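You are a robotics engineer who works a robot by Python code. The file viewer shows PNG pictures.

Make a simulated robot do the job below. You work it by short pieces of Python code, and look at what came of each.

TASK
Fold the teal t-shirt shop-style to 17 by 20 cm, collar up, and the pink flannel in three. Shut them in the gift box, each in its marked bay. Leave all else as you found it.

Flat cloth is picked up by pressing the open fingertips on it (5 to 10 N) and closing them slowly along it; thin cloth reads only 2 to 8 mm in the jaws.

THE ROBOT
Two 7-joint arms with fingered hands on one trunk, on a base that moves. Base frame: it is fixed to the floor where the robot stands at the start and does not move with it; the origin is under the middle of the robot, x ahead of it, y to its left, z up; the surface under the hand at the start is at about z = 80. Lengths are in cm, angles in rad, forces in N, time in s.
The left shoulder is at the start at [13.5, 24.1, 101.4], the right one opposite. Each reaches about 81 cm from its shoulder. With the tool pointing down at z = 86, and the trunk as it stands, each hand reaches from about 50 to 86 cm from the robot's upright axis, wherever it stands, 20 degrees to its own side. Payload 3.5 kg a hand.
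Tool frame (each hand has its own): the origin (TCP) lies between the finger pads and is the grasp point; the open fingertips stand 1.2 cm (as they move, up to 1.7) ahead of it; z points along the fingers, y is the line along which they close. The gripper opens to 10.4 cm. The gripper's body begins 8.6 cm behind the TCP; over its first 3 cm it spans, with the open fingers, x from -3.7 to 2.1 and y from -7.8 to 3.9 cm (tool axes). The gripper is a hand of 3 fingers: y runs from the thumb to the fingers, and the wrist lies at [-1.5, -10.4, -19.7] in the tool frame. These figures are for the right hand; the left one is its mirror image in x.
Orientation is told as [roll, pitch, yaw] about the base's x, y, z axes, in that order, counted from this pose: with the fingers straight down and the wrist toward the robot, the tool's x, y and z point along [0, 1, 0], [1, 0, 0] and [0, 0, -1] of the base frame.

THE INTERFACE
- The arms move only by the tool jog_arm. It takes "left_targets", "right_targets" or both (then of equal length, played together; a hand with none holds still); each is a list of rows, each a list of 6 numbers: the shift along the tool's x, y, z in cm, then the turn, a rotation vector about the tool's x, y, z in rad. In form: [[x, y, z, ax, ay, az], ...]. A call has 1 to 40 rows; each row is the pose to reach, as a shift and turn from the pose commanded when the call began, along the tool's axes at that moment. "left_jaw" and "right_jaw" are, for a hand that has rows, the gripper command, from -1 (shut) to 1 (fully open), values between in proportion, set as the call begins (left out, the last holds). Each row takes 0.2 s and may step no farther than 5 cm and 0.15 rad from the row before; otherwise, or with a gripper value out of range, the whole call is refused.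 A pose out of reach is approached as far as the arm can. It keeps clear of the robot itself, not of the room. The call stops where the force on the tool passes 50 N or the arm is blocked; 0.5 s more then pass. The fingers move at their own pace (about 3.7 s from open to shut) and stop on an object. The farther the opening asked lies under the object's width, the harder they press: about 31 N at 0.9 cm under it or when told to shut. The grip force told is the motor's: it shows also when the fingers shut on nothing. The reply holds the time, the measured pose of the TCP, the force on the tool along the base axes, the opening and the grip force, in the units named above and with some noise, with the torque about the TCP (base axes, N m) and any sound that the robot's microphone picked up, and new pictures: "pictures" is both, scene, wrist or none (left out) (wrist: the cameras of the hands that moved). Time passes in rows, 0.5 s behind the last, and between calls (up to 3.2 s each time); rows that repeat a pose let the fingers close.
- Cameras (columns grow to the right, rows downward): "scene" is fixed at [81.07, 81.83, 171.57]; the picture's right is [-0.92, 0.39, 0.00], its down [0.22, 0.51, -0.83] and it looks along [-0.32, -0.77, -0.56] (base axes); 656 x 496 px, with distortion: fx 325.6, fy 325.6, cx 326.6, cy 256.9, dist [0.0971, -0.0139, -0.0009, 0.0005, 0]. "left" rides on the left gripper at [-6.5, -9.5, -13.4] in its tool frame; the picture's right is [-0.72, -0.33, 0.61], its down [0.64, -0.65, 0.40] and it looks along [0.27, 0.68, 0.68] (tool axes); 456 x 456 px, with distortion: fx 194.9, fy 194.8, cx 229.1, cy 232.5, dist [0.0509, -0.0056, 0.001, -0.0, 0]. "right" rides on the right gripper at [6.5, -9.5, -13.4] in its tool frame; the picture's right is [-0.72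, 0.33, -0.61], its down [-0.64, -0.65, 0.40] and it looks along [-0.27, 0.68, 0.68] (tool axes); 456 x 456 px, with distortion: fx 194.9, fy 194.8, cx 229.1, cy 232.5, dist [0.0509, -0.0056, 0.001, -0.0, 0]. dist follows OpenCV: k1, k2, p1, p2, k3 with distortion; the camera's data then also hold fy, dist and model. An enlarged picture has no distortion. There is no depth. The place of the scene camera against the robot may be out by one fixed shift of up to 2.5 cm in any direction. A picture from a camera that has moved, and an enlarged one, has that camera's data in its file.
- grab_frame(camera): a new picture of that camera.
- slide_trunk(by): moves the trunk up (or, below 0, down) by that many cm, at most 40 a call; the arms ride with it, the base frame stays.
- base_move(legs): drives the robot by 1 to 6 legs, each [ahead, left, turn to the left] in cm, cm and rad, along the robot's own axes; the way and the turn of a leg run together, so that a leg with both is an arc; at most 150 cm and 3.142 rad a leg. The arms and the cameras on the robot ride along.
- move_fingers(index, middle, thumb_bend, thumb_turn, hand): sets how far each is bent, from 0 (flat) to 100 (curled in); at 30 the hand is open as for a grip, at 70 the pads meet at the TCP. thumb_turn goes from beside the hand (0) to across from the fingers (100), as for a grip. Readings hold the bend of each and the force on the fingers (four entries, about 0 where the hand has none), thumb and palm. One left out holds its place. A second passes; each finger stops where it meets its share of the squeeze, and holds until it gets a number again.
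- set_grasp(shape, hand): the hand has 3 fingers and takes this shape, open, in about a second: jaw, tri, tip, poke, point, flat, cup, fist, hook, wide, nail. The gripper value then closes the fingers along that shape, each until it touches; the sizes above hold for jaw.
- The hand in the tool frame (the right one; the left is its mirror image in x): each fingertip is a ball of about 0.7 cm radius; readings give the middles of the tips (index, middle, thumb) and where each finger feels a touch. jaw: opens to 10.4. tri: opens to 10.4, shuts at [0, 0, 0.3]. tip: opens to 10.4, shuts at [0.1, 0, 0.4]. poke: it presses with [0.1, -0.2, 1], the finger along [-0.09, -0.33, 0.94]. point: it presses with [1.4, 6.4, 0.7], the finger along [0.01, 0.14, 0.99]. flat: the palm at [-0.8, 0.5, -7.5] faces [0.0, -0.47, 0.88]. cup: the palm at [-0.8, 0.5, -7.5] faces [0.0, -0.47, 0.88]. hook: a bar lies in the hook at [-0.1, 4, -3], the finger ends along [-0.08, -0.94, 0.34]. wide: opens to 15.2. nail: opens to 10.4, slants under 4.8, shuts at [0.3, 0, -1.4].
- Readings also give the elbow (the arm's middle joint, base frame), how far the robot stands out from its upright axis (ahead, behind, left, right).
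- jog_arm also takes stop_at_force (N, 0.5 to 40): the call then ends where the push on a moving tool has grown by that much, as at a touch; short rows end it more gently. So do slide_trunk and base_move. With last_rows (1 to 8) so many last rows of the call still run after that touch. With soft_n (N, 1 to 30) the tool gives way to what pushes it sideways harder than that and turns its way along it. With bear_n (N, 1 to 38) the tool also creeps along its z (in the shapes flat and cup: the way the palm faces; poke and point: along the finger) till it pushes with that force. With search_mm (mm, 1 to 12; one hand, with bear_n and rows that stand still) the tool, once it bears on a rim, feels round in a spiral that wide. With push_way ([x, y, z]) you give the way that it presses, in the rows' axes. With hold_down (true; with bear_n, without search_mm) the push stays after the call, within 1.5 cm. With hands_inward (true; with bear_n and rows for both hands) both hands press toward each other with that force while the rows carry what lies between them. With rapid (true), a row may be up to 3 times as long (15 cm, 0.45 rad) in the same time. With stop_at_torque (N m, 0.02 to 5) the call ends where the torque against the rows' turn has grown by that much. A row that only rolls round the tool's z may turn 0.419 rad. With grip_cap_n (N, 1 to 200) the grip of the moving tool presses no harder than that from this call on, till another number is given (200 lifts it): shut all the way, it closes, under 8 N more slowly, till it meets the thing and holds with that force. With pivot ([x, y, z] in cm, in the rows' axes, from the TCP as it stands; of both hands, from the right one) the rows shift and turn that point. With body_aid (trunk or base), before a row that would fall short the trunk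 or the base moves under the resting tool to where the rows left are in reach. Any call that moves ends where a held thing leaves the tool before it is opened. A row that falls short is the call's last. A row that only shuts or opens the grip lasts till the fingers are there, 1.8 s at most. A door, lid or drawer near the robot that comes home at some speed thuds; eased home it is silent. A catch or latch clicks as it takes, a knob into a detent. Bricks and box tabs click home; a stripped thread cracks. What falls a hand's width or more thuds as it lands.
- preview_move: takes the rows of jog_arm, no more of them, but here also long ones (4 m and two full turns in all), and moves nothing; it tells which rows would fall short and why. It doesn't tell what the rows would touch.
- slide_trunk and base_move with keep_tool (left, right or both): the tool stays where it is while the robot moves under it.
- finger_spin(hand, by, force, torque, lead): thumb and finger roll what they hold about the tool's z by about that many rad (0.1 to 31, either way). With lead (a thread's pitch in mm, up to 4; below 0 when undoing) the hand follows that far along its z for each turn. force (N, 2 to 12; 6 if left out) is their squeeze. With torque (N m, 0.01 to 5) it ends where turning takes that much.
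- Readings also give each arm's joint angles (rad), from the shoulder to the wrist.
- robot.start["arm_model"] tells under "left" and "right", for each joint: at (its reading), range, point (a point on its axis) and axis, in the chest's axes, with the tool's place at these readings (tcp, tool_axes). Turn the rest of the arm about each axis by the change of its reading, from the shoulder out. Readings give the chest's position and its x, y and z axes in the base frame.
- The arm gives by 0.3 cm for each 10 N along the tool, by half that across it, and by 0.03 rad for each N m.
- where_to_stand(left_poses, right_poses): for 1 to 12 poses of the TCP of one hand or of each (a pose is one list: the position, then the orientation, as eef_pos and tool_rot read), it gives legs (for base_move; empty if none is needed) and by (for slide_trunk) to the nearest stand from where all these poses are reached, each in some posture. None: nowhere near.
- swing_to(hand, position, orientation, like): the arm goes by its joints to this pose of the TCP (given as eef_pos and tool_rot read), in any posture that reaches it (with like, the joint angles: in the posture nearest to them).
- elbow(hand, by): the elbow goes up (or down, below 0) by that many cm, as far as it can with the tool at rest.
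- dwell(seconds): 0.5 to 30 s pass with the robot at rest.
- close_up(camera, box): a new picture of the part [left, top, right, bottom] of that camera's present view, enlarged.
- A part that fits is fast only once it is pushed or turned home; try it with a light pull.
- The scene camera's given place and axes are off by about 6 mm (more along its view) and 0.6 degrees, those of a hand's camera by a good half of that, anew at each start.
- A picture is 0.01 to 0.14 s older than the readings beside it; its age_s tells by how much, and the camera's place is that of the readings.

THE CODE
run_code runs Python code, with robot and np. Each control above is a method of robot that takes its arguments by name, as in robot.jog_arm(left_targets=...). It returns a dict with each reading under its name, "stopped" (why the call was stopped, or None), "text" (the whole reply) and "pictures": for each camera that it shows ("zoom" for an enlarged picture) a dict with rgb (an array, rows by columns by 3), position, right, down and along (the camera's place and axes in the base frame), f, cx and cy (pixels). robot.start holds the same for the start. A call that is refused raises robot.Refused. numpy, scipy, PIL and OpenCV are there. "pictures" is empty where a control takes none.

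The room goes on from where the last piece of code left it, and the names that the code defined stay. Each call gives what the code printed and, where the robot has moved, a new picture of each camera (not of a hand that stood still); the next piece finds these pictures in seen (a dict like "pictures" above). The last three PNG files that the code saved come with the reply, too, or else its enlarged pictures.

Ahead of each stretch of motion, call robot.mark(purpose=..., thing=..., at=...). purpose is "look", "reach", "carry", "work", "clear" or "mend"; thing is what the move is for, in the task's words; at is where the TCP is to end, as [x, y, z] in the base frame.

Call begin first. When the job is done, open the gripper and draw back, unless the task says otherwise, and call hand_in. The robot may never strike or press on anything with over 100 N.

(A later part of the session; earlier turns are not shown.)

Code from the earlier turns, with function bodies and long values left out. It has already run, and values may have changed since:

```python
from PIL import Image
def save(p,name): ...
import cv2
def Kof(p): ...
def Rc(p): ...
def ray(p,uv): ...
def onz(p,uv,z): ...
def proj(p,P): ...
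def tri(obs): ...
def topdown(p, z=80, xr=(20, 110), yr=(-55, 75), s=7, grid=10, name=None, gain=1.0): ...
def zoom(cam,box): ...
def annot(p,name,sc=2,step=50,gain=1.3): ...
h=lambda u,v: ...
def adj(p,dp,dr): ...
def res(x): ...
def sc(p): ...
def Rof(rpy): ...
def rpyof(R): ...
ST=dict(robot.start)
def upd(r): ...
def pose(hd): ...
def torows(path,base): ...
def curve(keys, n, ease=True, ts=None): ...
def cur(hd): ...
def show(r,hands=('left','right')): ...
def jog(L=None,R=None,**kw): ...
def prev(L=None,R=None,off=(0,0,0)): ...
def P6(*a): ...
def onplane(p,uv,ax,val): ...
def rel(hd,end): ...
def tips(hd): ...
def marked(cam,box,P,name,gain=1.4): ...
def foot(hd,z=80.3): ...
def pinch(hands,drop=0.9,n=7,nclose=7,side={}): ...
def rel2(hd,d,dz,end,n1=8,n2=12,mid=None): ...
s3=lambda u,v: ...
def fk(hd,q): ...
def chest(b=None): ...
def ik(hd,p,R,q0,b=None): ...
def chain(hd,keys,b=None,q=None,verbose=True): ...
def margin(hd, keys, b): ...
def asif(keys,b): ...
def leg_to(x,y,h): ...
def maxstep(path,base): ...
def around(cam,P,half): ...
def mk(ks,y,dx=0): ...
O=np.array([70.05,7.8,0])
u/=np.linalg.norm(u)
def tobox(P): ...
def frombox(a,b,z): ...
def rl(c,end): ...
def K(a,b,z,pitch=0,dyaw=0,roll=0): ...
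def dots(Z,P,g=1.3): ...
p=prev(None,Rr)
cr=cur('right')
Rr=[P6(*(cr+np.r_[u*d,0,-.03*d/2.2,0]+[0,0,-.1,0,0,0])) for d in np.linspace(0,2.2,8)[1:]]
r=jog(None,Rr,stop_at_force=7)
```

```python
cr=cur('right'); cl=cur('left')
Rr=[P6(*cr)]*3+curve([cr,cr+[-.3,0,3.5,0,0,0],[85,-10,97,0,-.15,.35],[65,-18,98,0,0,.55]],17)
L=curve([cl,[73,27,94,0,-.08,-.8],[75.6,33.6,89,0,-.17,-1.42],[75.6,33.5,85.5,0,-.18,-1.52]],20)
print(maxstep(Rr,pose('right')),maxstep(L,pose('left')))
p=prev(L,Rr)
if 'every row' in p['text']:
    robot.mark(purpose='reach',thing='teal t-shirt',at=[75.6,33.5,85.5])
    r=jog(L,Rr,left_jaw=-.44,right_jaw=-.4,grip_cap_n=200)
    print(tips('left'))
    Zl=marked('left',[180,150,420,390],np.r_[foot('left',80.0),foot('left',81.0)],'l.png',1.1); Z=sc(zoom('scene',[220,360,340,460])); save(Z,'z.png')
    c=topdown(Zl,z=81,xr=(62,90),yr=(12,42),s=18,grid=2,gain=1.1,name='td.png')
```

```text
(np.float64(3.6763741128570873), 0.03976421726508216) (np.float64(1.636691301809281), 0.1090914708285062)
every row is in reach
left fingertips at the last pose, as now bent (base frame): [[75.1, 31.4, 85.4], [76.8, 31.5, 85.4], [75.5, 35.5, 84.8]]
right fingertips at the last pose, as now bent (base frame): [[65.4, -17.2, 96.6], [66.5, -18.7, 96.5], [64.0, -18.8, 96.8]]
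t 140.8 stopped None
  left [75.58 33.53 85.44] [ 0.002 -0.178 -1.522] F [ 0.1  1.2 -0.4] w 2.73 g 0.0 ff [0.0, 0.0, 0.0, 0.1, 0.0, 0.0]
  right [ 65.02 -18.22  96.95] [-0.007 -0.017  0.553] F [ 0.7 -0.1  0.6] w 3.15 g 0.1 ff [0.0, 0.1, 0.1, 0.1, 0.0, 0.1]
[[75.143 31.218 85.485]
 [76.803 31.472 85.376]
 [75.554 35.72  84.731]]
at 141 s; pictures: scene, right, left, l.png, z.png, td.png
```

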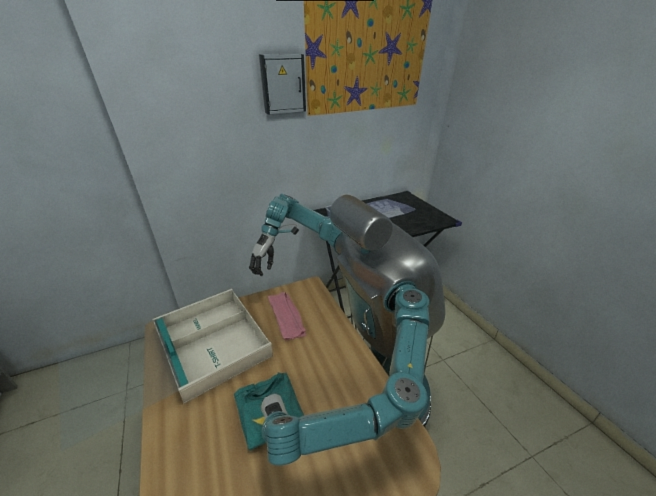

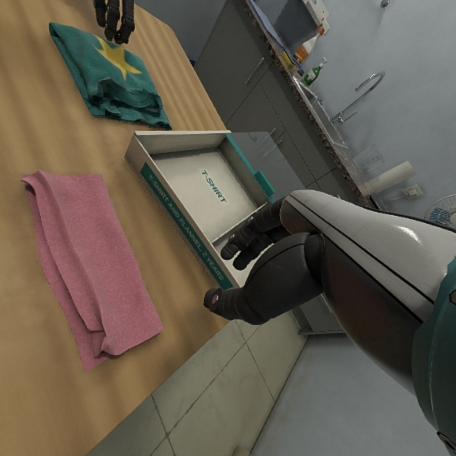

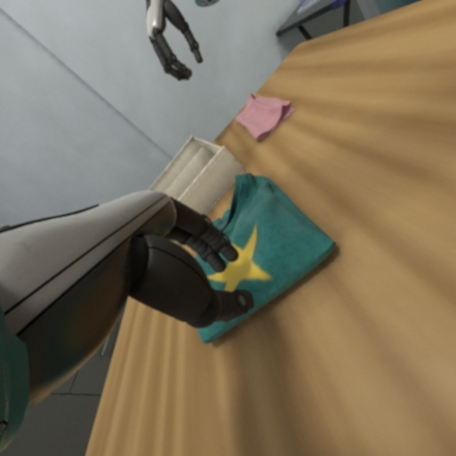

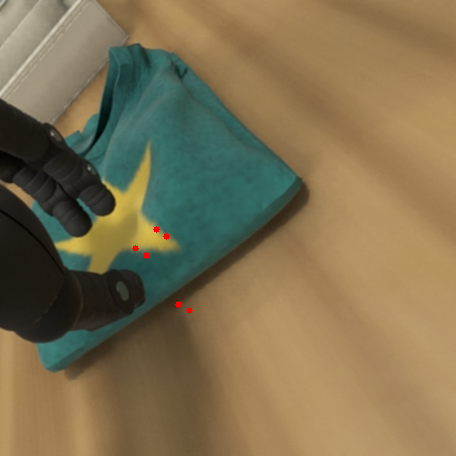

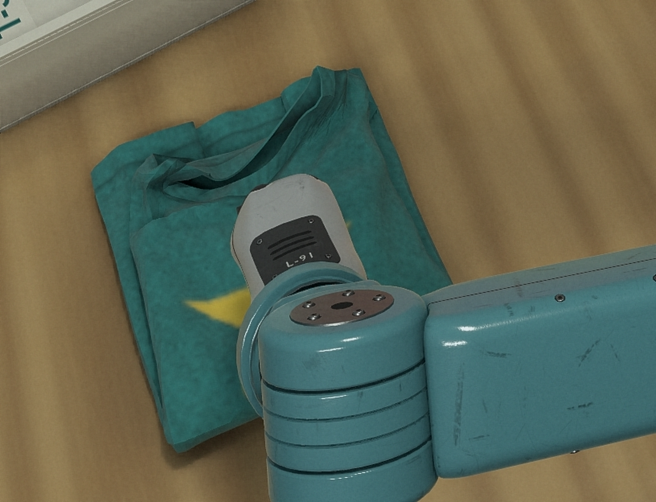

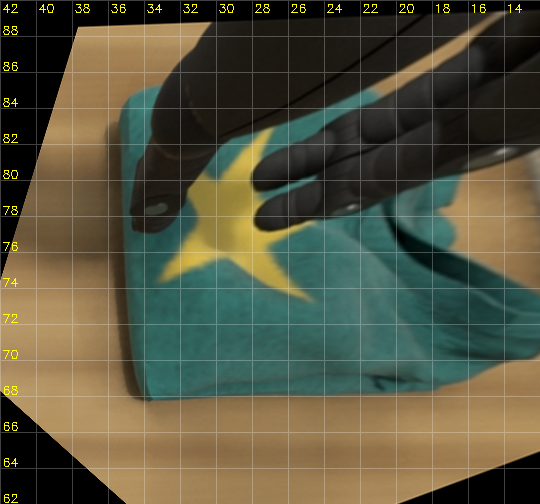

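```python
robot.mark(purpose='reach',thing='teal t-shirt',at=[75.7,33.8,81.5])
cl=cur('left'); t0=np.array(ST['left_ft_torque'])
L=[P6(75.7,33.8,z,0,-.18,-1.52) for z in (84.6,83.7,82.9,82.4,82.2,82.1,82.1,82.1,82.1)]
r=jog(L[:4],None)
r=jog([P6(75.7,33.8,z,0,-.18,-1.52) for z in (82.1,81.9,81.9,81.9,81.9)],None,bear_n=8); print(t0,r['left_ft_torque'],tips('left'))
Zl=zoom('left',[190,200,350,360])
```

```text
t 142.1 stopped None
  left [75.72 33.75 82.41] [-0.003 -0.185 -1.52 ] F [-0.1  0.4  0.1] w 2.73 g 0.2 ff [0.1, 0.0, 0.1, 0.0, 0.0, 0.1]
t 143.4 stopped None
  left [75.74 33.73 81.6 ] [ 0.005 -0.175 -1.52 ] F [-0.1  2.3  8.3] w 2.87 g 0.1 ff [0.0, 0.0, 0.1, 0.0, 6.7, 0.0]
[-0.18  0.02  0.03] [0.18, 0.02, 0.03] [[75.309 31.416 81.636]
 [77.004 31.556 81.595]
 [75.71  35.923 80.898]]
at 144 s; pictures: scene, left, 242_zoom.png
```

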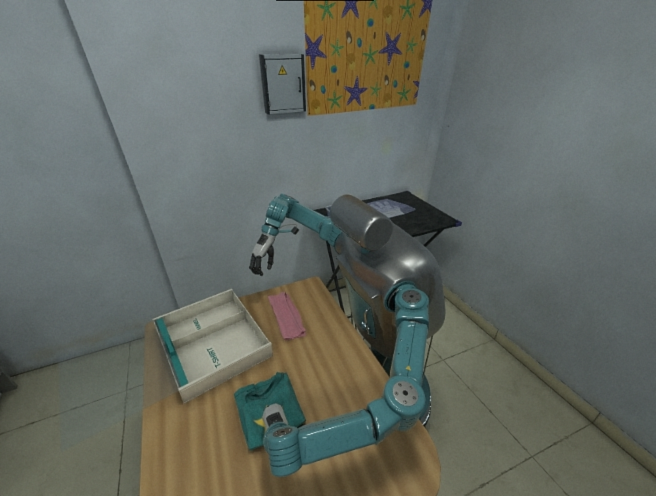

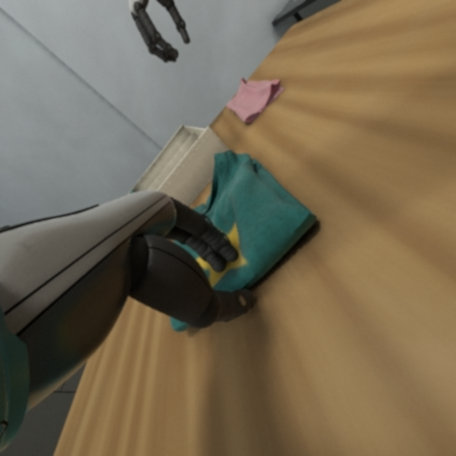

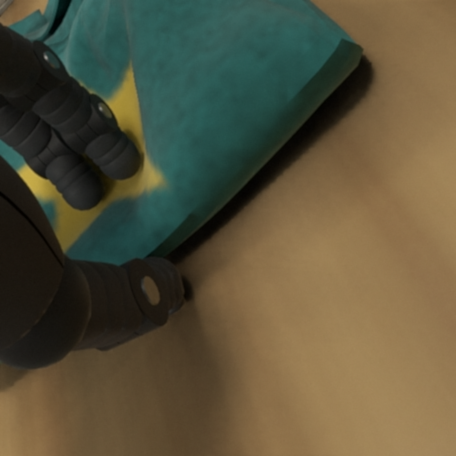

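```python
robot.mark(purpose='reach',thing='teal t-shirt',at=[75.7,33.7,81.6])
rows=[[0,0,0,.05*min(1,k/3),0,0] for k in range(1,8)]
r=upd(robot.jog_arm(left_targets=rows,bear_n=8,left_jaw=-1)); show(r,['left']); print(tips('left'))
Zl=zoom('left',[190,180,370,360]); Z=sc(zoom('scene',[220,360,340,460]))
```

```text
t 145.6 stopped None
  left [75.74 33.55 81.45] [ 0.002 -0.133 -1.518] F [ 0.9 -0.1  7.8] w 0.0 g 30.6 ff [0.0, 0.0, 0.0, 0.1, 0.0, 0.0]
[[75.071 32.97  81.007]
 [76.722 32.988 81.241]
 [75.677 34.383 80.904]]
at 146 s; pictures: scene, left, 245_zoom.png, 246_zoom.png
```

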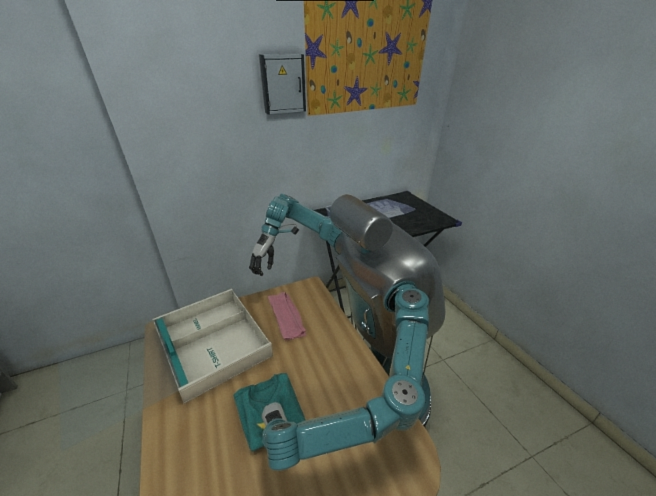

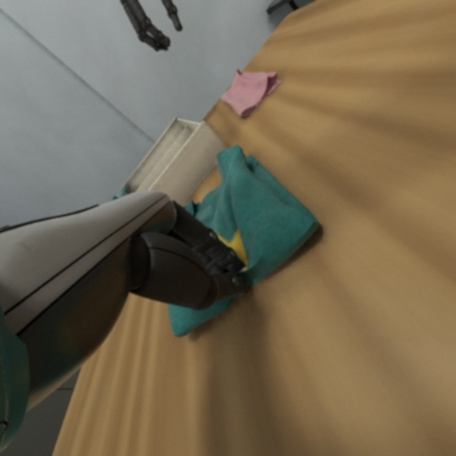

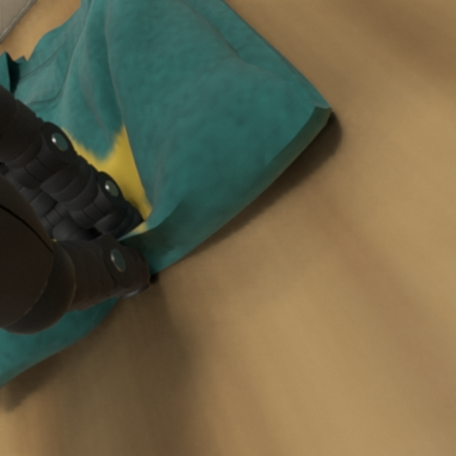

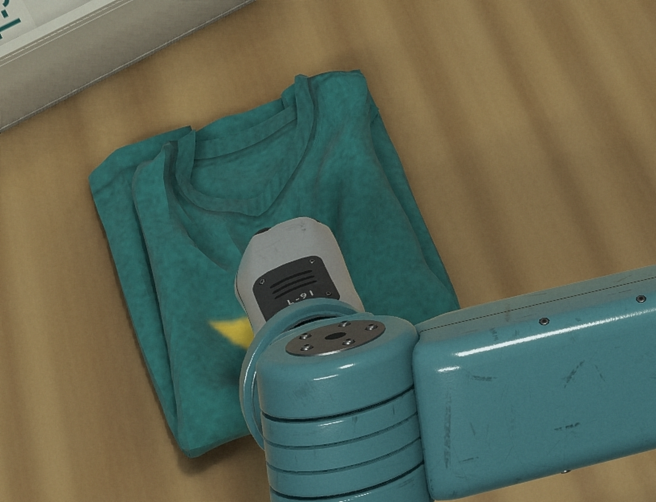

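```python
robot.mark(purpose='carry',thing='teal t-shirt',at=[76,30,94])
L=curve([cur('left'),[75.8,33,85,0,-.2,-1.52],[76,30,94,0,-.25,-1.5]],11)
r=jog(L,None)
Zl=zoom('left',[170,170,410,410]); Z=sc(zoom('scene',[210,340,350,460])); Zr=zoom('right',[20,0,200,180])
```

```text
t 148.3 stopped None
  left [75.96 30.06 93.55] [ 0.004 -0.243 -1.505] F [ 0.3  0.8 -1. ] w 0.0 g 30.8 ff [0.0, 0.0, 0.0, 0.0, 0.1, 0.0]
at 149 s; pictures: scene, left, 249_zoom.png, 250_zoom.png, 251_zoom.png
```

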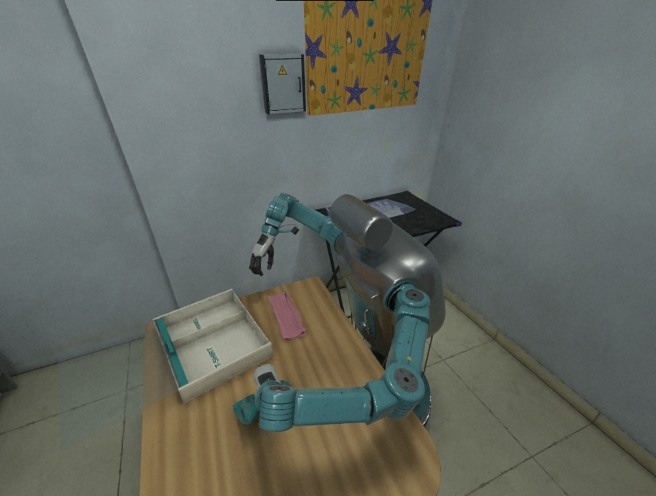

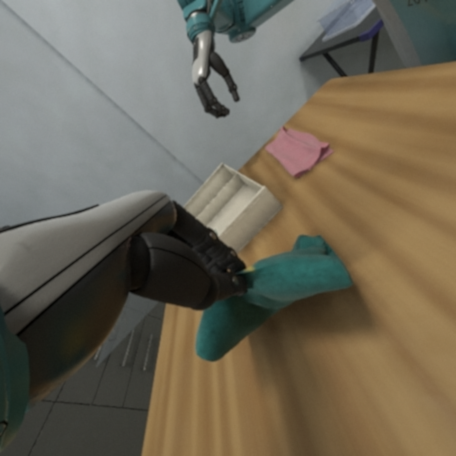

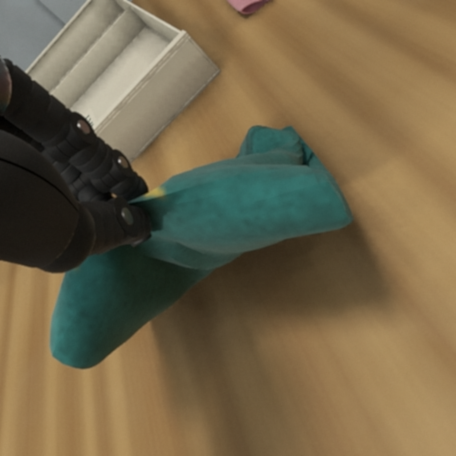

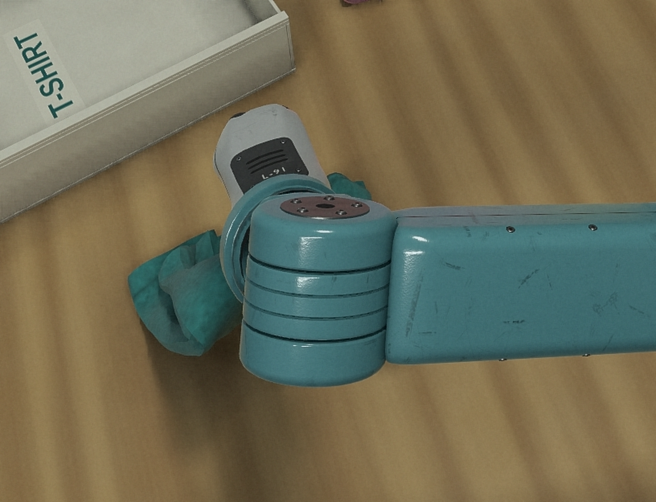

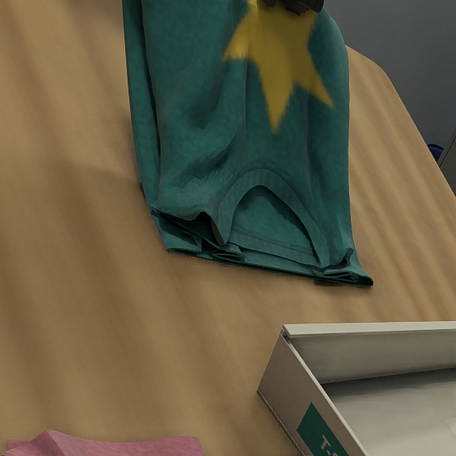

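```python
O=O+0.35*u
keys=[cur('left'),[76.3,27,103,0,-.25,-1.45],[79,21,108.5,0,-.3,-1.1],[86,8,109,0,-.35,-.3],K(19.5,11,108,-.4)]
L=curve(keys,26)
print(maxstep(L,pose('left')))
nxt=[P6(*K(23,11,100.5,-.45)),P6(*K(15,11,91,-.3)),P6(*K(6.5,11,82.6,0.1))]
p=prev(L+nxt,None)
```

```text
(np.float64(2.1662196734976717), 0.09723806985610998)
every row is in reach
left fingertips at the last pose, as now bent (base frame): [[79.7, -2.2, 82.1], [79.5, -0.5, 82.3], [78.2, -1.8, 82.3]]
at 150 s; pictures: scene
```

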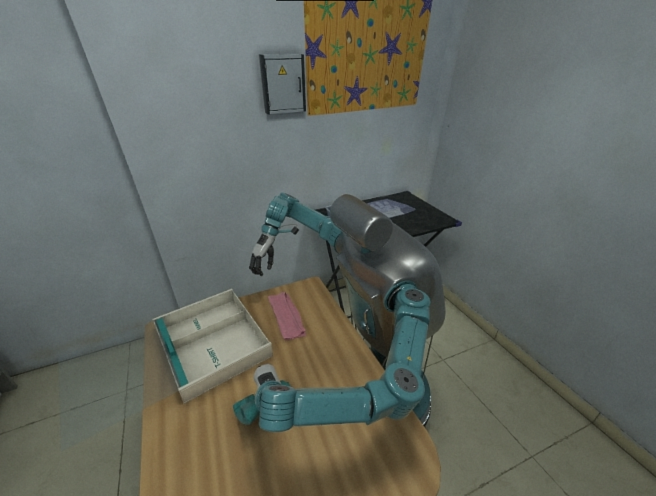

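```python
robot.mark(purpose='carry',thing='teal t-shirt',at=list(map(float,frombox(19.5,11,108))))
r=jog(L,None)
Zl=zoom('left',[170,170,440,440]); Z=sc(zoom('scene',[130,270,310,420])); Zr=zoom('right',[100,10,320,230])
```

```text
t 155.9 stopped None
  left [ 91.97   1.22 107.9 ] [ 0.    -0.391  0.218] F [-0.8 -1.4 -0.7] w 0.0 g 31.6 ff [0.0, 0.1, 0.0, 0.0, 0.0, 0.1]
at 156 s; pictures: scene, left, 256_zoom.png, 257_zoom.png, 258_zoom.png
```

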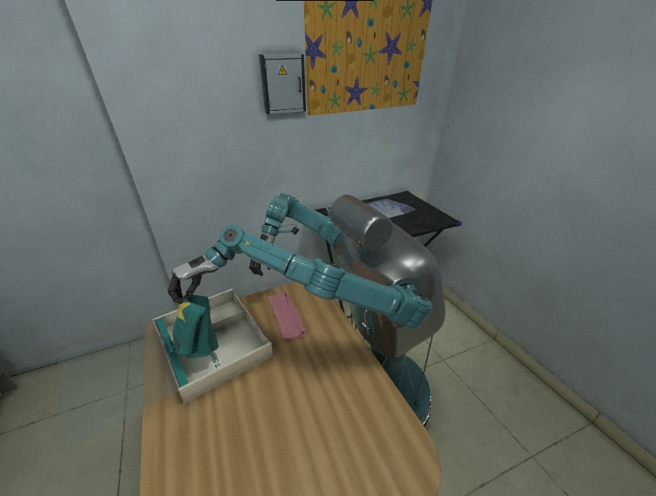

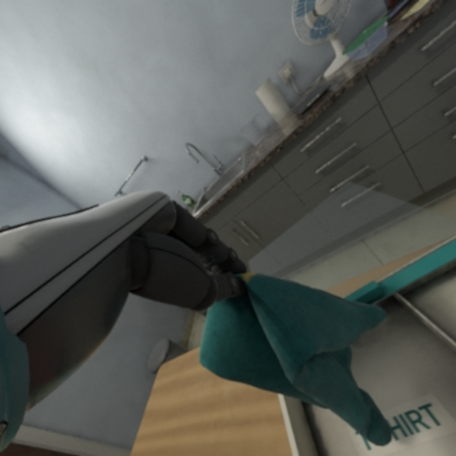

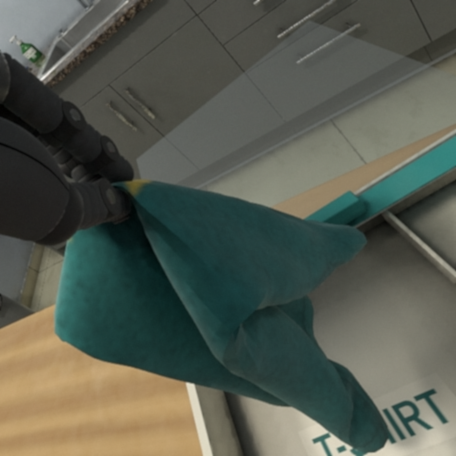

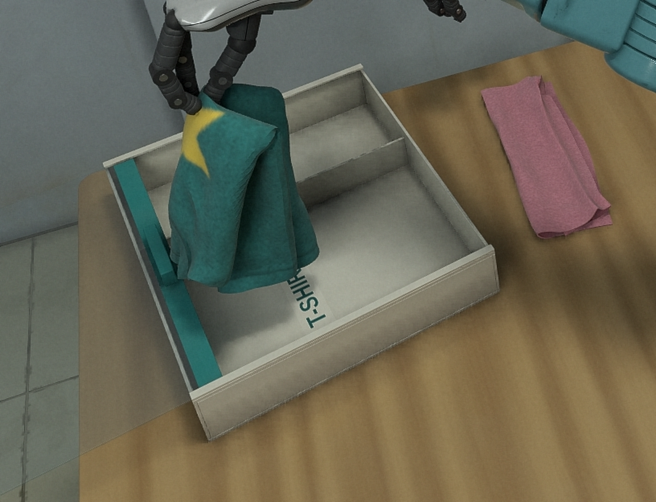

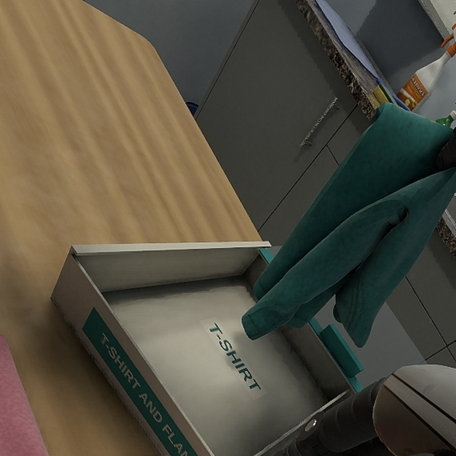

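```python
for n,obs in dict(hemR=[(Zl,(378,442)),(Zr,(248,328)),(Z,(317,255))],creaseR=[(Zl,(228,360)),(Zr,(405,207)),(Z,(280,90))],creaseL=[(Zl,(58,335)),(Zr,(385,107)),(Z,(275,127))],shR=[(Zl,(364,238)),(Zr,(360,347))],hemL=[(Zr,(257,295)),(Z,(222,292))],hemL2=[(Zr,(257,295)),(Z,(296,275))]).items():
    X,e=tri(obs); print(n,tobox(X),np.round(e,2))
print(tobox(ST['left_eef_pos']))
Z2=sc(zoom('scene',[160,285,240,370])); Zr2=zoom('right',[205,50,325,190])
```

```text
hemR [14.253 10.617 85.157] [0.54 0.49 0.43]
creaseR [ 12.687  12.583 103.985] [0.72 0.44 0.4 ]
creaseL [ 15.26    5.77  106.004] [0.27 0.22 0.09]
shR [20.759 18.56  91.781] [0.15 0.15]
hemL [22.104  7.679 85.977] [2.01 2.01]
hemL2 [17.024  7.552 86.883] [0.33 0.33]
[ 19.713  11.011 107.9  ]
at 159 s; pictures: 260_zoom.png, 261_zoom.png
```

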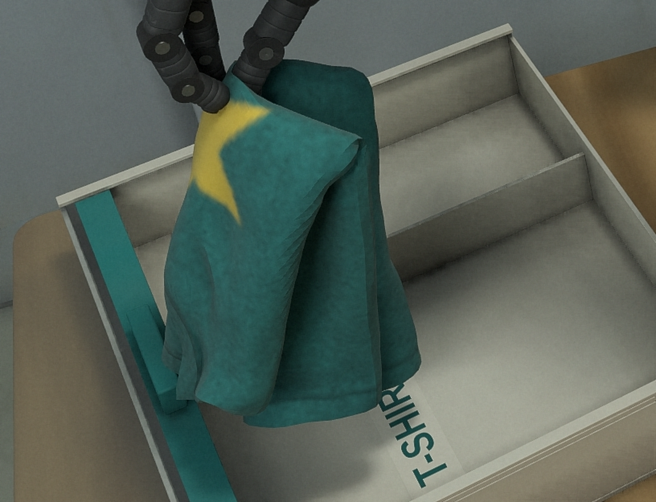

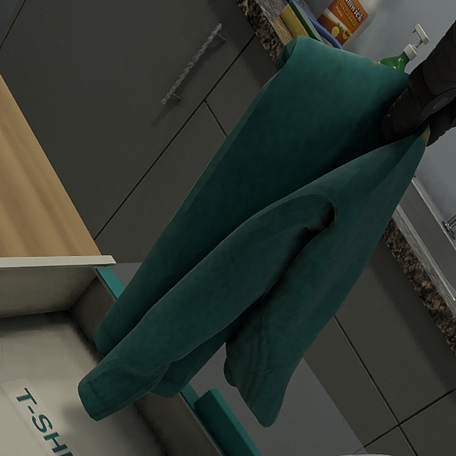

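```python
for k in [K(23.5,11.5,101.5,-.4,.3),K(23,11.5,101.5,-.5,.3),K(22,11.5,101.5,-.5,.35),K(23.5,11.5,101.5,-.6,.3)]:
    print(np.round(k,2),margin('left',[k],None),margin('left',[k],(16.6,-8,0)),margin('left',[k],(16.6,-6,-.1)))
    prev([P6(*k)],None)
```

```text
[ 95.78   1.53 101.5    0.    -0.4    0.51] [(np.float64(1.7), 58.0, 0.05)] [(np.float64(0.0), 56.2, 0.33)] [(np.float64(0.0), 54.3, 0.49)]
left hand would fall short: row 1 (row 1: joint 2 at its end (1 is at the shoulder); short by 2.8 cm and 0.105 rad; no clear posture reaches the last pose from here; it does with the base 10.0 cm ahead and 0.0 to the left; it does with the tool turned by [-0.122, -0.489, -0.14] rad about the base axes; with body_aid the robot looks for a place from which the rows are in reach)
left fingertips at the last pose, as now bent (base frame): [[96.6, 1.2, 101.4], [96.0, 2.7, 101.6], [95.0, 1.4, 101.0]]
[ 95.29   1.43 101.5    0.    -0.5    0.51] [(np.float64(0.9), 57.8, 0.05)] [(np.float64(0.0), 54.6, 0.37)] [(np.float64(0.0), 52.8, 0.51)]
left hand would fall short: row 1 (row 1: joint 2 at its end (1 is at the shoulder); short by 1.1 cm and 0.052 rad; no clear posture reaches the last pose from here; it does with the base 10.0 cm ahead and 0.0 to the left; it does with the tool turned by [-0.105, -0.489, -0.175] rad about the base axes; with body_aid the robot looks for a place from which the rows are in reach)
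left fingertips at the last pose, as now bent (base frame): [[96.1, 1.1, 101.4], [95.5, 2.6, 101.7], [94.6, 1.4, 100.9]]
[ 94.31   1.22 101.5    0.    -0.5    0.56] [(np.float64(1.0), 57.6, 0.05)] [(np.float64(0.0), 54.5, 0.35)] [(np.float64(0.0), 52.7, 0.49)]
left hand would fall short: row 1 (row 1: joint 2 at its end (1 is at the shoulder); short by 1.1 cm and 0.07 rad; no clear posture reaches the last pose from here; it does with the base 10.0 cm ahead and 0.0 to the left; it does with the tool turned by [-0.087, -0.489, -0.175] rad about the base axes; with body_aid the robot looks for a place from which the rows are in reach)
left fingertips at the last pose, as now bent (base frame): [[95.2, 0.9, 101.4], [94.5, 2.4, 101.6], [93.6, 1.1, 100.9]]
[ 95.78   1.53 101.5    0.    -0.6    0.51] [(np.float64(0.6), 57.7, 0.05)] [(np.float64(0.0), 53.9, 0.38)] [(np.float64(0.0), 52.1, 0.5)]
every row is in reach
left fingertips at the last pose, as now bent (base frame): [[96.6, 1.2, 101.5], [96.0, 2.7, 101.7], [95.2, 1.5, 100.8]]
at 159 s; pictures: scene
```

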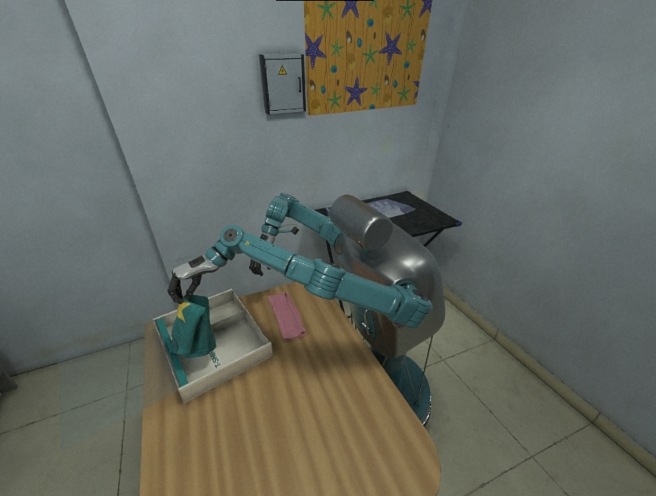

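```python
ks=[K(19.7,11,108,-.39),K(21,11.5,105,-.05,.25),K(23.5,11.5,101.5,-.15,.3),K(14,11,93,-.2,.1),K(6.5,11,82.6,.2,0)]
for b in [(16.6,-4,-.15),(16.6,-3,-.25),(16.6,-6,-.2),(16.6,0,-.35)]:
    print(b,[(float(e),float(d),float(m)) for e,d,m in margin('left',ks,b)],[(float(e),float(d),float(m)) for e,d,m in margin('right',[list(cur('right'))],b)])
```

```text
(16.6, -4, -0.15) [(0.0, 49.9, 0.43), (0.0, 57.7, 0.4), (0.0, 57.2, 0.43), (0.0, 44.9, 0.53), (0.0, 43.5, 0.61)] [(0.0, 34.1, 0.42)]
(16.6, -3, -0.25) [(0.0, 47.9, 0.39), (0.0, 55.6, 0.43), (0.0, 55.1, 0.5), (0.0, 42.7, 0.5), (0.0, 41.3, 0.61)] [(0.0, 36.4, 0.52)]
(16.6, -6, -0.2) [(0.0, 48.0, 0.4), (0.0, 55.8, 0.45), (0.0, 55.3, 0.53), (0.0, 42.7, 0.53), (0.0, 41.4, 0.63)] [(0.0, 35.7, 0.49)]
(16.6, 0, -0.35) [(0.0, 46.7, 0.35), (0.0, 54.4, 0.39), (0.0, 53.9, 0.45), (0.0, 41.6, 0.45), (0.0, 40.1, 0.59)] [(0.0, 38.7, 0.62)]
at 159 s; pictures: none, as the robot has not moved
```

```python
robot.mark(purpose='carry',thing='teal t-shirt',at=list(map(float,frombox(21.5,11.5,104.3))))
r=upd(robot.base_move(legs=[leg_to(16.3,-3.5,-.23)],keep_tool='both')); show(r); print(r['robot x, y, heading'])
L=curve([cur('left'),K(21.5,11.5,104.3,-.03,.25)],8)
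p=prev(L,None)
if 'every row' in p['text']:
    r=jog(L,None)
    Zl=zoom('left',[170,170,440,440]); Z=sc(zoom('scene',[140,280,260,390])); Zr=zoom('right',[160,40,320,200])
```

```text
t 162.3 stopped None
  left [ 91.95   0.96 107.96] [-0.002 -0.394  0.209] F [-1.2 -1.9 -0.7] w 0.0 g 31.3 ff [0.0, 0.0, 0.1, 0.1, 0.1, 0.0]
  right [ 64.91 -18.33  96.99] [ 0.    -0.016  0.546] F [ 0.3 -0.5  0. ] w 3.15 g 0.0 ff [0.0, 0.1, 0.1, 0.0, 0.0, 0.0]
[15.91, -3.99, -0.233]
every row is in reach
left fingertips at the last pose, as now bent (base frame): [[94.5, 0.7, 103.9], [94.0, 2.2, 104.0], [92.9, 1.0, 104.0]]
t 164.6 stopped None
  left [ 93.71   1.05 104.25] [ 0.    -0.03   0.462] F [-0.3 -0.3 -0.5] w 0.0 g 31.0 ff [0.0, 0.1, 0.0, 0.1, 0.0, 0.0]
at 165 s; pictures: scene, left, 270_zoom.png, 271_zoom.png, 272_zoom.png
```

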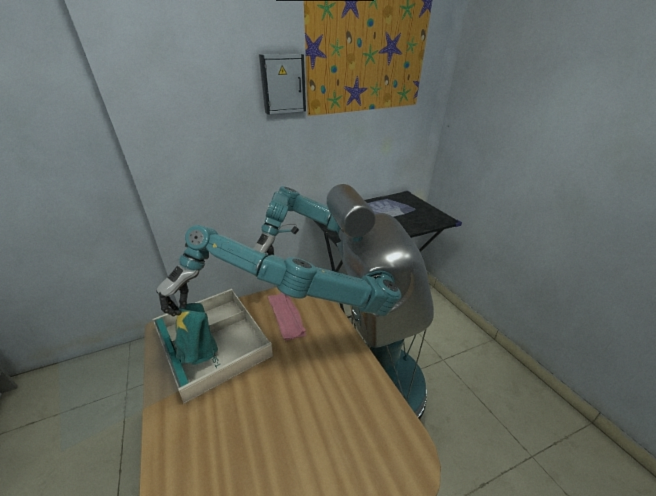

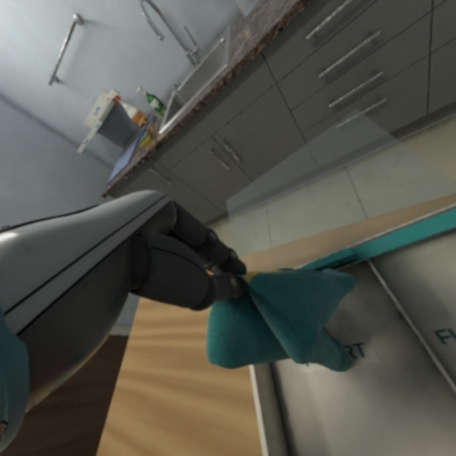

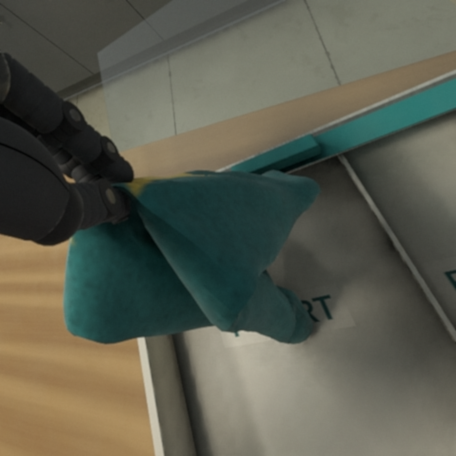

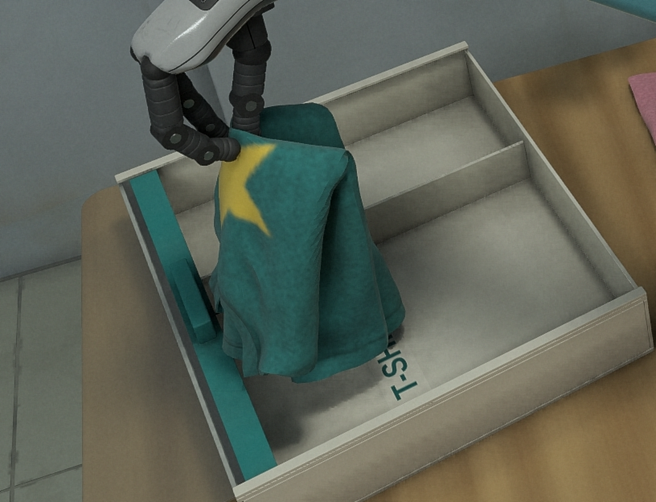

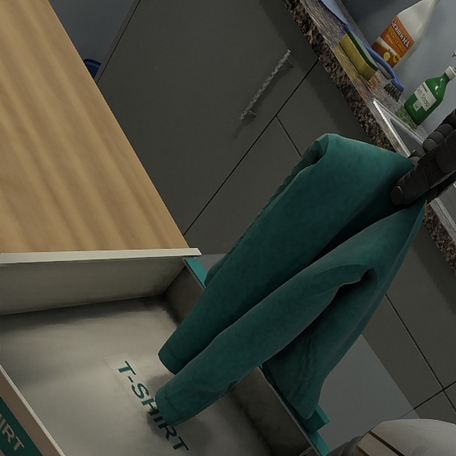

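```python
for n,obs in dict(hemR=[(Zl,(305,337)),(Zr,(160,415)),(Z,(404,320))],hemL=[(Zr,(161,360)),(Z,(386,352))],creaseR=[(Zl,(232,325)),(Zr,(372,272)),(Z,(325,108))],creaseL=[(Zl,(72,333)),(Zr,(325,135)),(Z,(346,152))],shR=[(Zl,(318,187)),(Zr,(310,420))]).items():
    X,e=tri(obs); print(n,tobox(X),np.round(e,2))
for uv in [(295,381),(262,375),(315,365),(232,357)]:
    print(uv,[tobox(onz(Z,[uv],z)[0]).round(1).tolist() for z in (83,85,87)])
print(tobox(ST['left_eef_pos']))
```

```text
hemR [14.415 12.343 81.525] [0.26 0.41 0.41]
hemL [16.804  8.424 83.28 ] [0.32 0.32]
creaseR [ 14.934  14.706 100.968] [0.54 0.46 0.26]
creaseL [ 15.555   7.219 102.865] [0.15 0.06 0.14]
shR [22.636 19.395 88.587] [0.4 0.4]
(295, 381) [[22.7, 9.5, 83.0], [22.8, 7.7, 85.0], [22.9, 5.8, 87.0]]
(262, 375) [[24.5, 11.4, 83.0], [24.5, 9.5, 85.0], [24.6, 7.6, 87.0]]
(315, 365) [[21.1, 10.1, 83.0], [21.3, 8.2, 85.0], [21.4, 6.4, 87.0]]
(232, 357) [[25.8, 14.2, 83.0], [25.8, 12.2, 85.0], [25.9, 10.3, 87.0]]
[ 21.379  11.541 104.25 ]
at 165 s; pictures: none, as the robot has not moved
```

```python
L=curve([cur('left'),K(22.3,11.3,102.3,-.05,.22),K(21.3,11.0,99.3,-.08,.18)],9)
robot.mark(purpose='carry',thing='teal t-shirt',at=list(map(float,frombox(21.3,11,99.3))))
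r=jog(L,None)
Zl=zoom('left',[170,170,440,440]); Z=sc(zoom('scene',[140,285,260,395])); Zr=zoom('right',[160,50,320,210])
```

```text
t 167.3 stopped None
  left [93.59  1.61 99.33] [ 0.    -0.08   0.389] F [-0.1 -0.7 -0.4] w 0.0 g 30.7 ff [0.0, 0.0, 0.0, 0.1, 0.0, 0.1]
at 168 s; pictures: scene, left, 275_zoom.png, 276_zoom.png, 277_zoom.png
```

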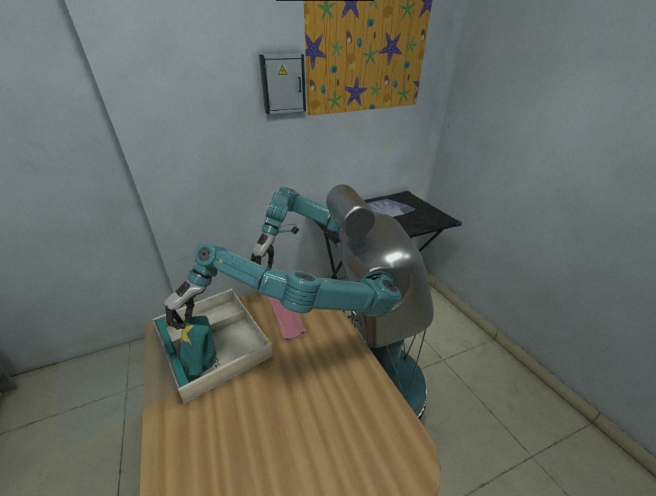

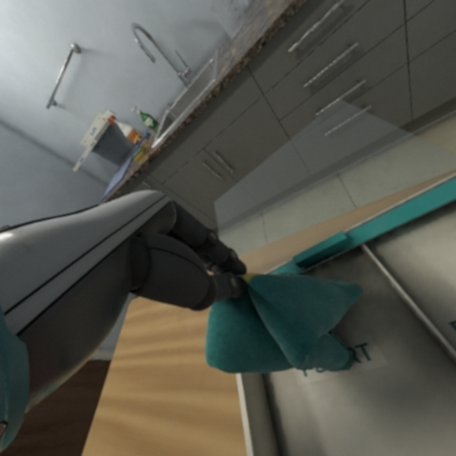

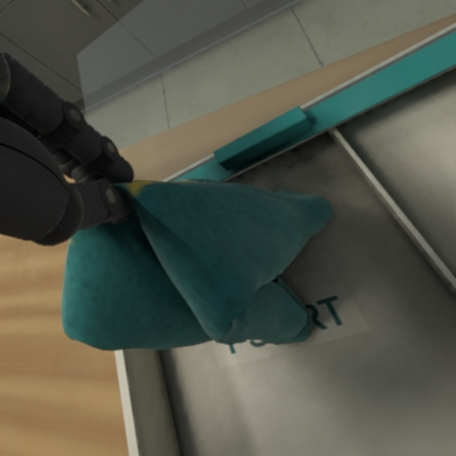

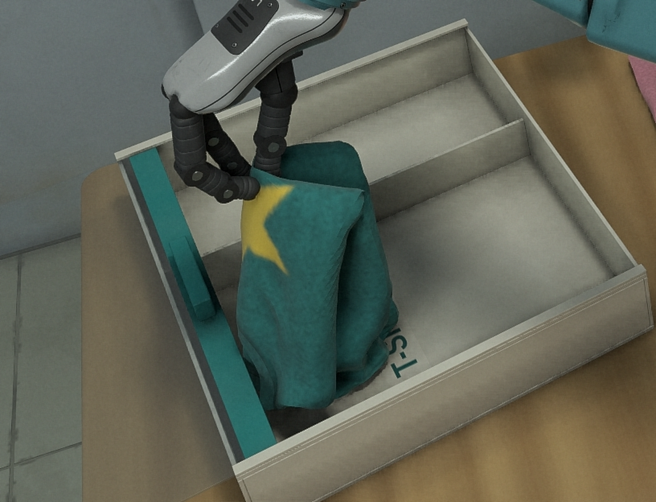

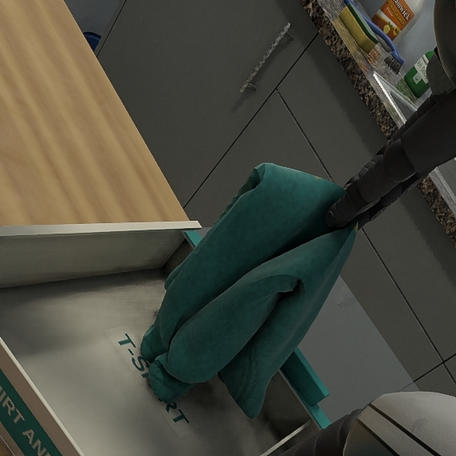

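```python
keys=[cur('left'),K(20.5,11,106,-.08,.18),K(18,9,111,-.1,.1),[76,20,111,0,-.05,.3],[65,29,108,0,0,.3],[64,30,103,0,0,.3]]
L1=curve(keys,28)
keys2=[[64,30,103,0,0,.3],[69,30,99.5,0,0,.27],[78,30,93,0,0.05,.15],[88,30,86,0,.1,0.02]]
L2=curve(keys2,20)
print(maxstep(L1,pose('left')))
p=prev(L1+L2[1::2],None)
```

```text
(np.float64(2.8705641788865965), 0.033577998356666625)
left hand would fall short: row 22, 23, 24, 25, 26, 27, 28 (row 22: joint 1, 6 at its end (1 is at the shoulder); short by 1.2 cm and 0.0 rad; another posture of the arm reaches the last pose; with body_aid the robot looks for a place from which the rows are in reach)
left fingertips at the last pose, as now bent (base frame): [[88.3, 29.3, 85.6], [88.6, 30.9, 85.7], [87.1, 30.3, 85.8]]
at 169 s; pictures: scene
```

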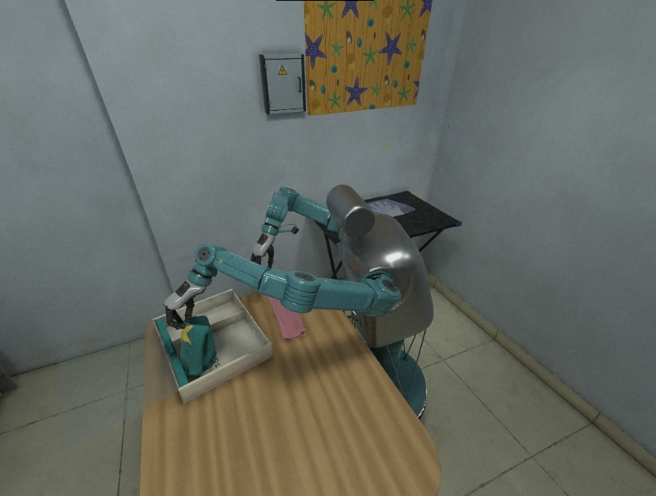

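```python
keys=[cur('left'),K(20.5,11,106,-.1,.18),K(18,9,111,-.2,.1),[77,20,110.5,0,-.3,.3],[68,29,107,0,-.3,.3],[67,30,104,0,-.3,.3]]
L1=curve(keys,26)
keys2=[[67,30,104,0,-.3,.3],[71,30,100.5,0,-.25,.27],[80,30,93.5,0,-.1,.15],[89,30,86.5,0,.05,0.02]]
L2=curve(keys2,20)
p=prev(L1+L2[1::2],None)
if 'every row' in p['text']:
    robot.mark(purpose='mend',thing='teal t-shirt',at=[67,30,104])
    r=jog(L1,None)
    Zl=zoom('left',[170,170,440,440]); Z=sc(zoom('scene',[220,310,380,460])); Zr=zoom('right',[0,0,200,200])
```

```text
every row is in reach
left fingertips at the last pose, as now bent (base frame): [[89.4, 29.3, 86.1], [89.6, 30.9, 86.2], [88.1, 30.3, 86.3]]
t 174.1 stopped None
  left [ 67.03  30.02 104.  ] [-0.003 -0.297  0.304] F [-0.9 -1.1 -0.1] w 0.0 g 31.2 ff [0.0, 0.1, 0.1, 0.0, 0.0, 0.0]
at 174 s; pictures: scene, left, 283_zoom.png, 284_zoom.png, 285_zoom.png
```

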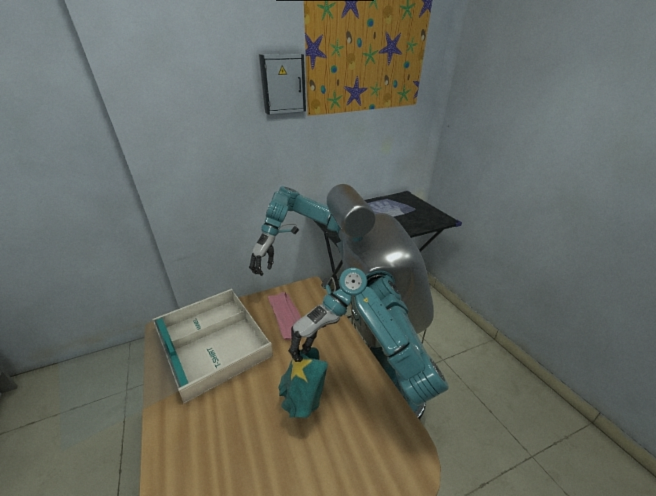

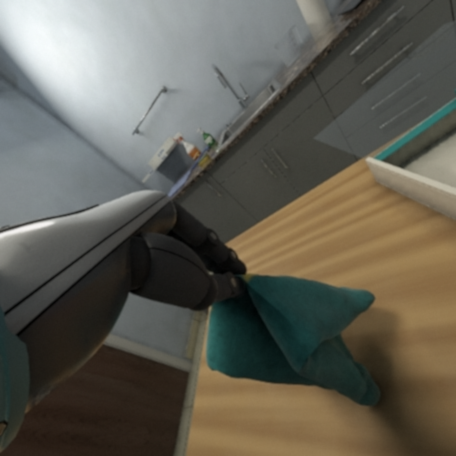

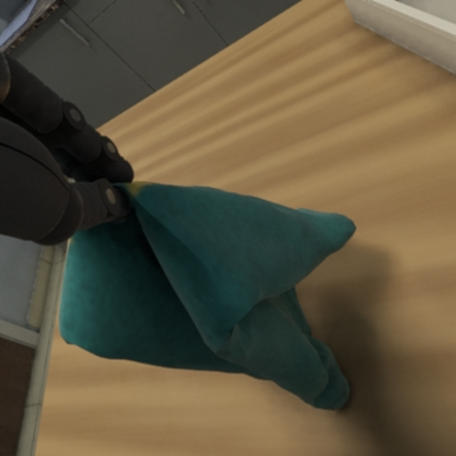

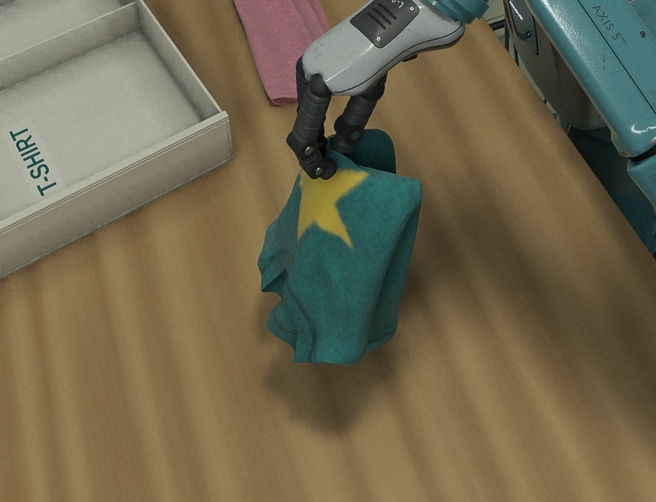

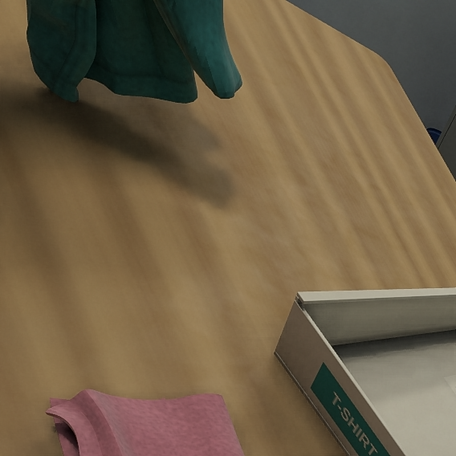

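```python
keys2=[cur('left'),[71,30,100.5,0,-.25,.27],[80,30,93.5,0,-.1,.15],[89,30,86.5,0,.05,0.02]]
L2=curve(keys2,22)
robot.mark(purpose='mend',thing='teal t-shirt',at=[89,30,86.5])
r=jog(L2,None)
Zl=zoom('left',[180,180,456,456]); Z=sc(zoom('scene',[190,340,350,480])); Zr=zoom('right',[20,0,200,180])
```

```text
t 179.3 stopped None
  left [89.1  29.98 86.53] [0.002 0.045 0.019] F [ 0.1  0.1 -0.1] w 0.0 g 31.0 ff [0.0, 0.0, 0.0, 0.1, 0.0, 0.1]
at 179 s; pictures: scene, left, 288_zoom.png, 289_zoom.png, 290_zoom.png
```

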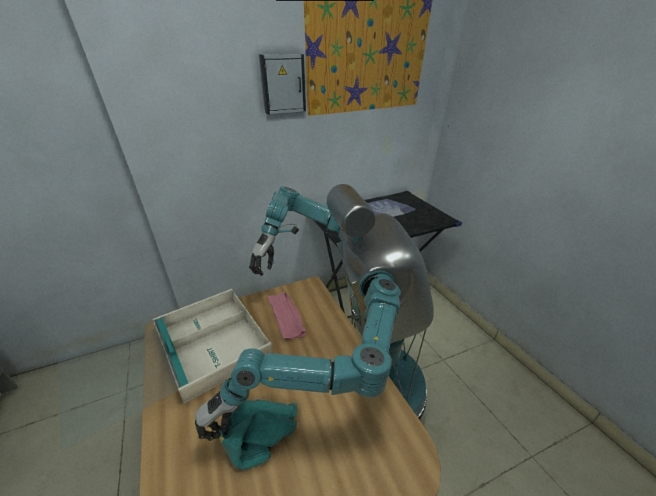

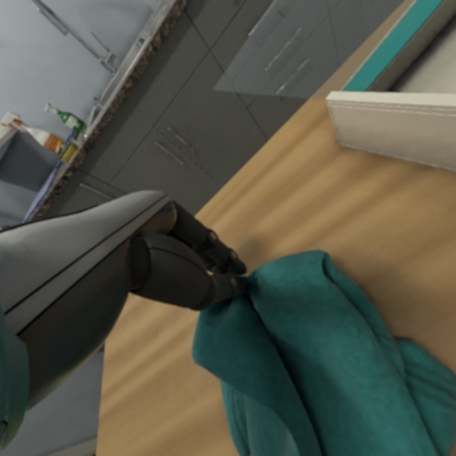

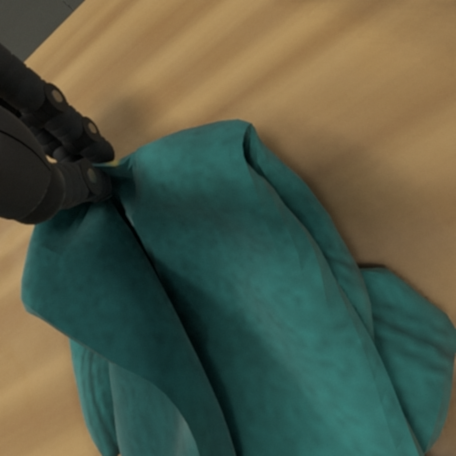

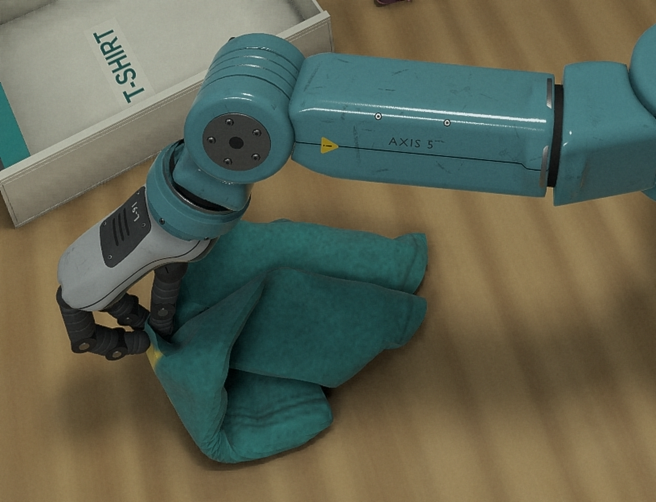

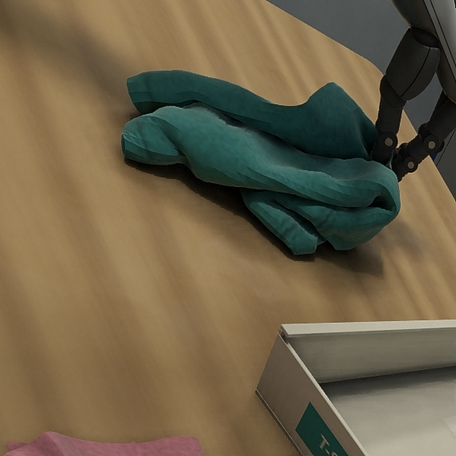

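```python
a=topdown(Z,z=82,xr=(62,98),yr=(12,48),s=14,grid=5,gain=1.5)
b=topdown(Zr,z=82,xr=(62,98),yr=(12,48),s=14,grid=5,gain=1.5)
c=topdown(seen['left'],z=82,xr=(62,98),yr=(12,48),s=14,grid=5,gain=1.2)
Image.fromarray(np.hstack([a,b,c])).save('td.png')
Z2=zoom('scene',[215,390,305,478]); Image.fromarray(np.clip(cv2.resize(Z2['rgb'],None,fx=1.6,fy=1.6,interpolation=cv2.INTER_CUBIC)*1.7,0,255).astype(np.uint8)).save('z.png')
Z3=zoom('right',[60,10,190,120]); Image.fromarray(np.clip(cv2.resize(Z3['rgb'],None,fx=1.8,fy=1.8,interpolation=cv2.INTER_CUBIC)*1.7,0,255).astype(np.uint8)).save('r.png')
```

```text
at 179 s; pictures: td.png, z.png, r.png
```

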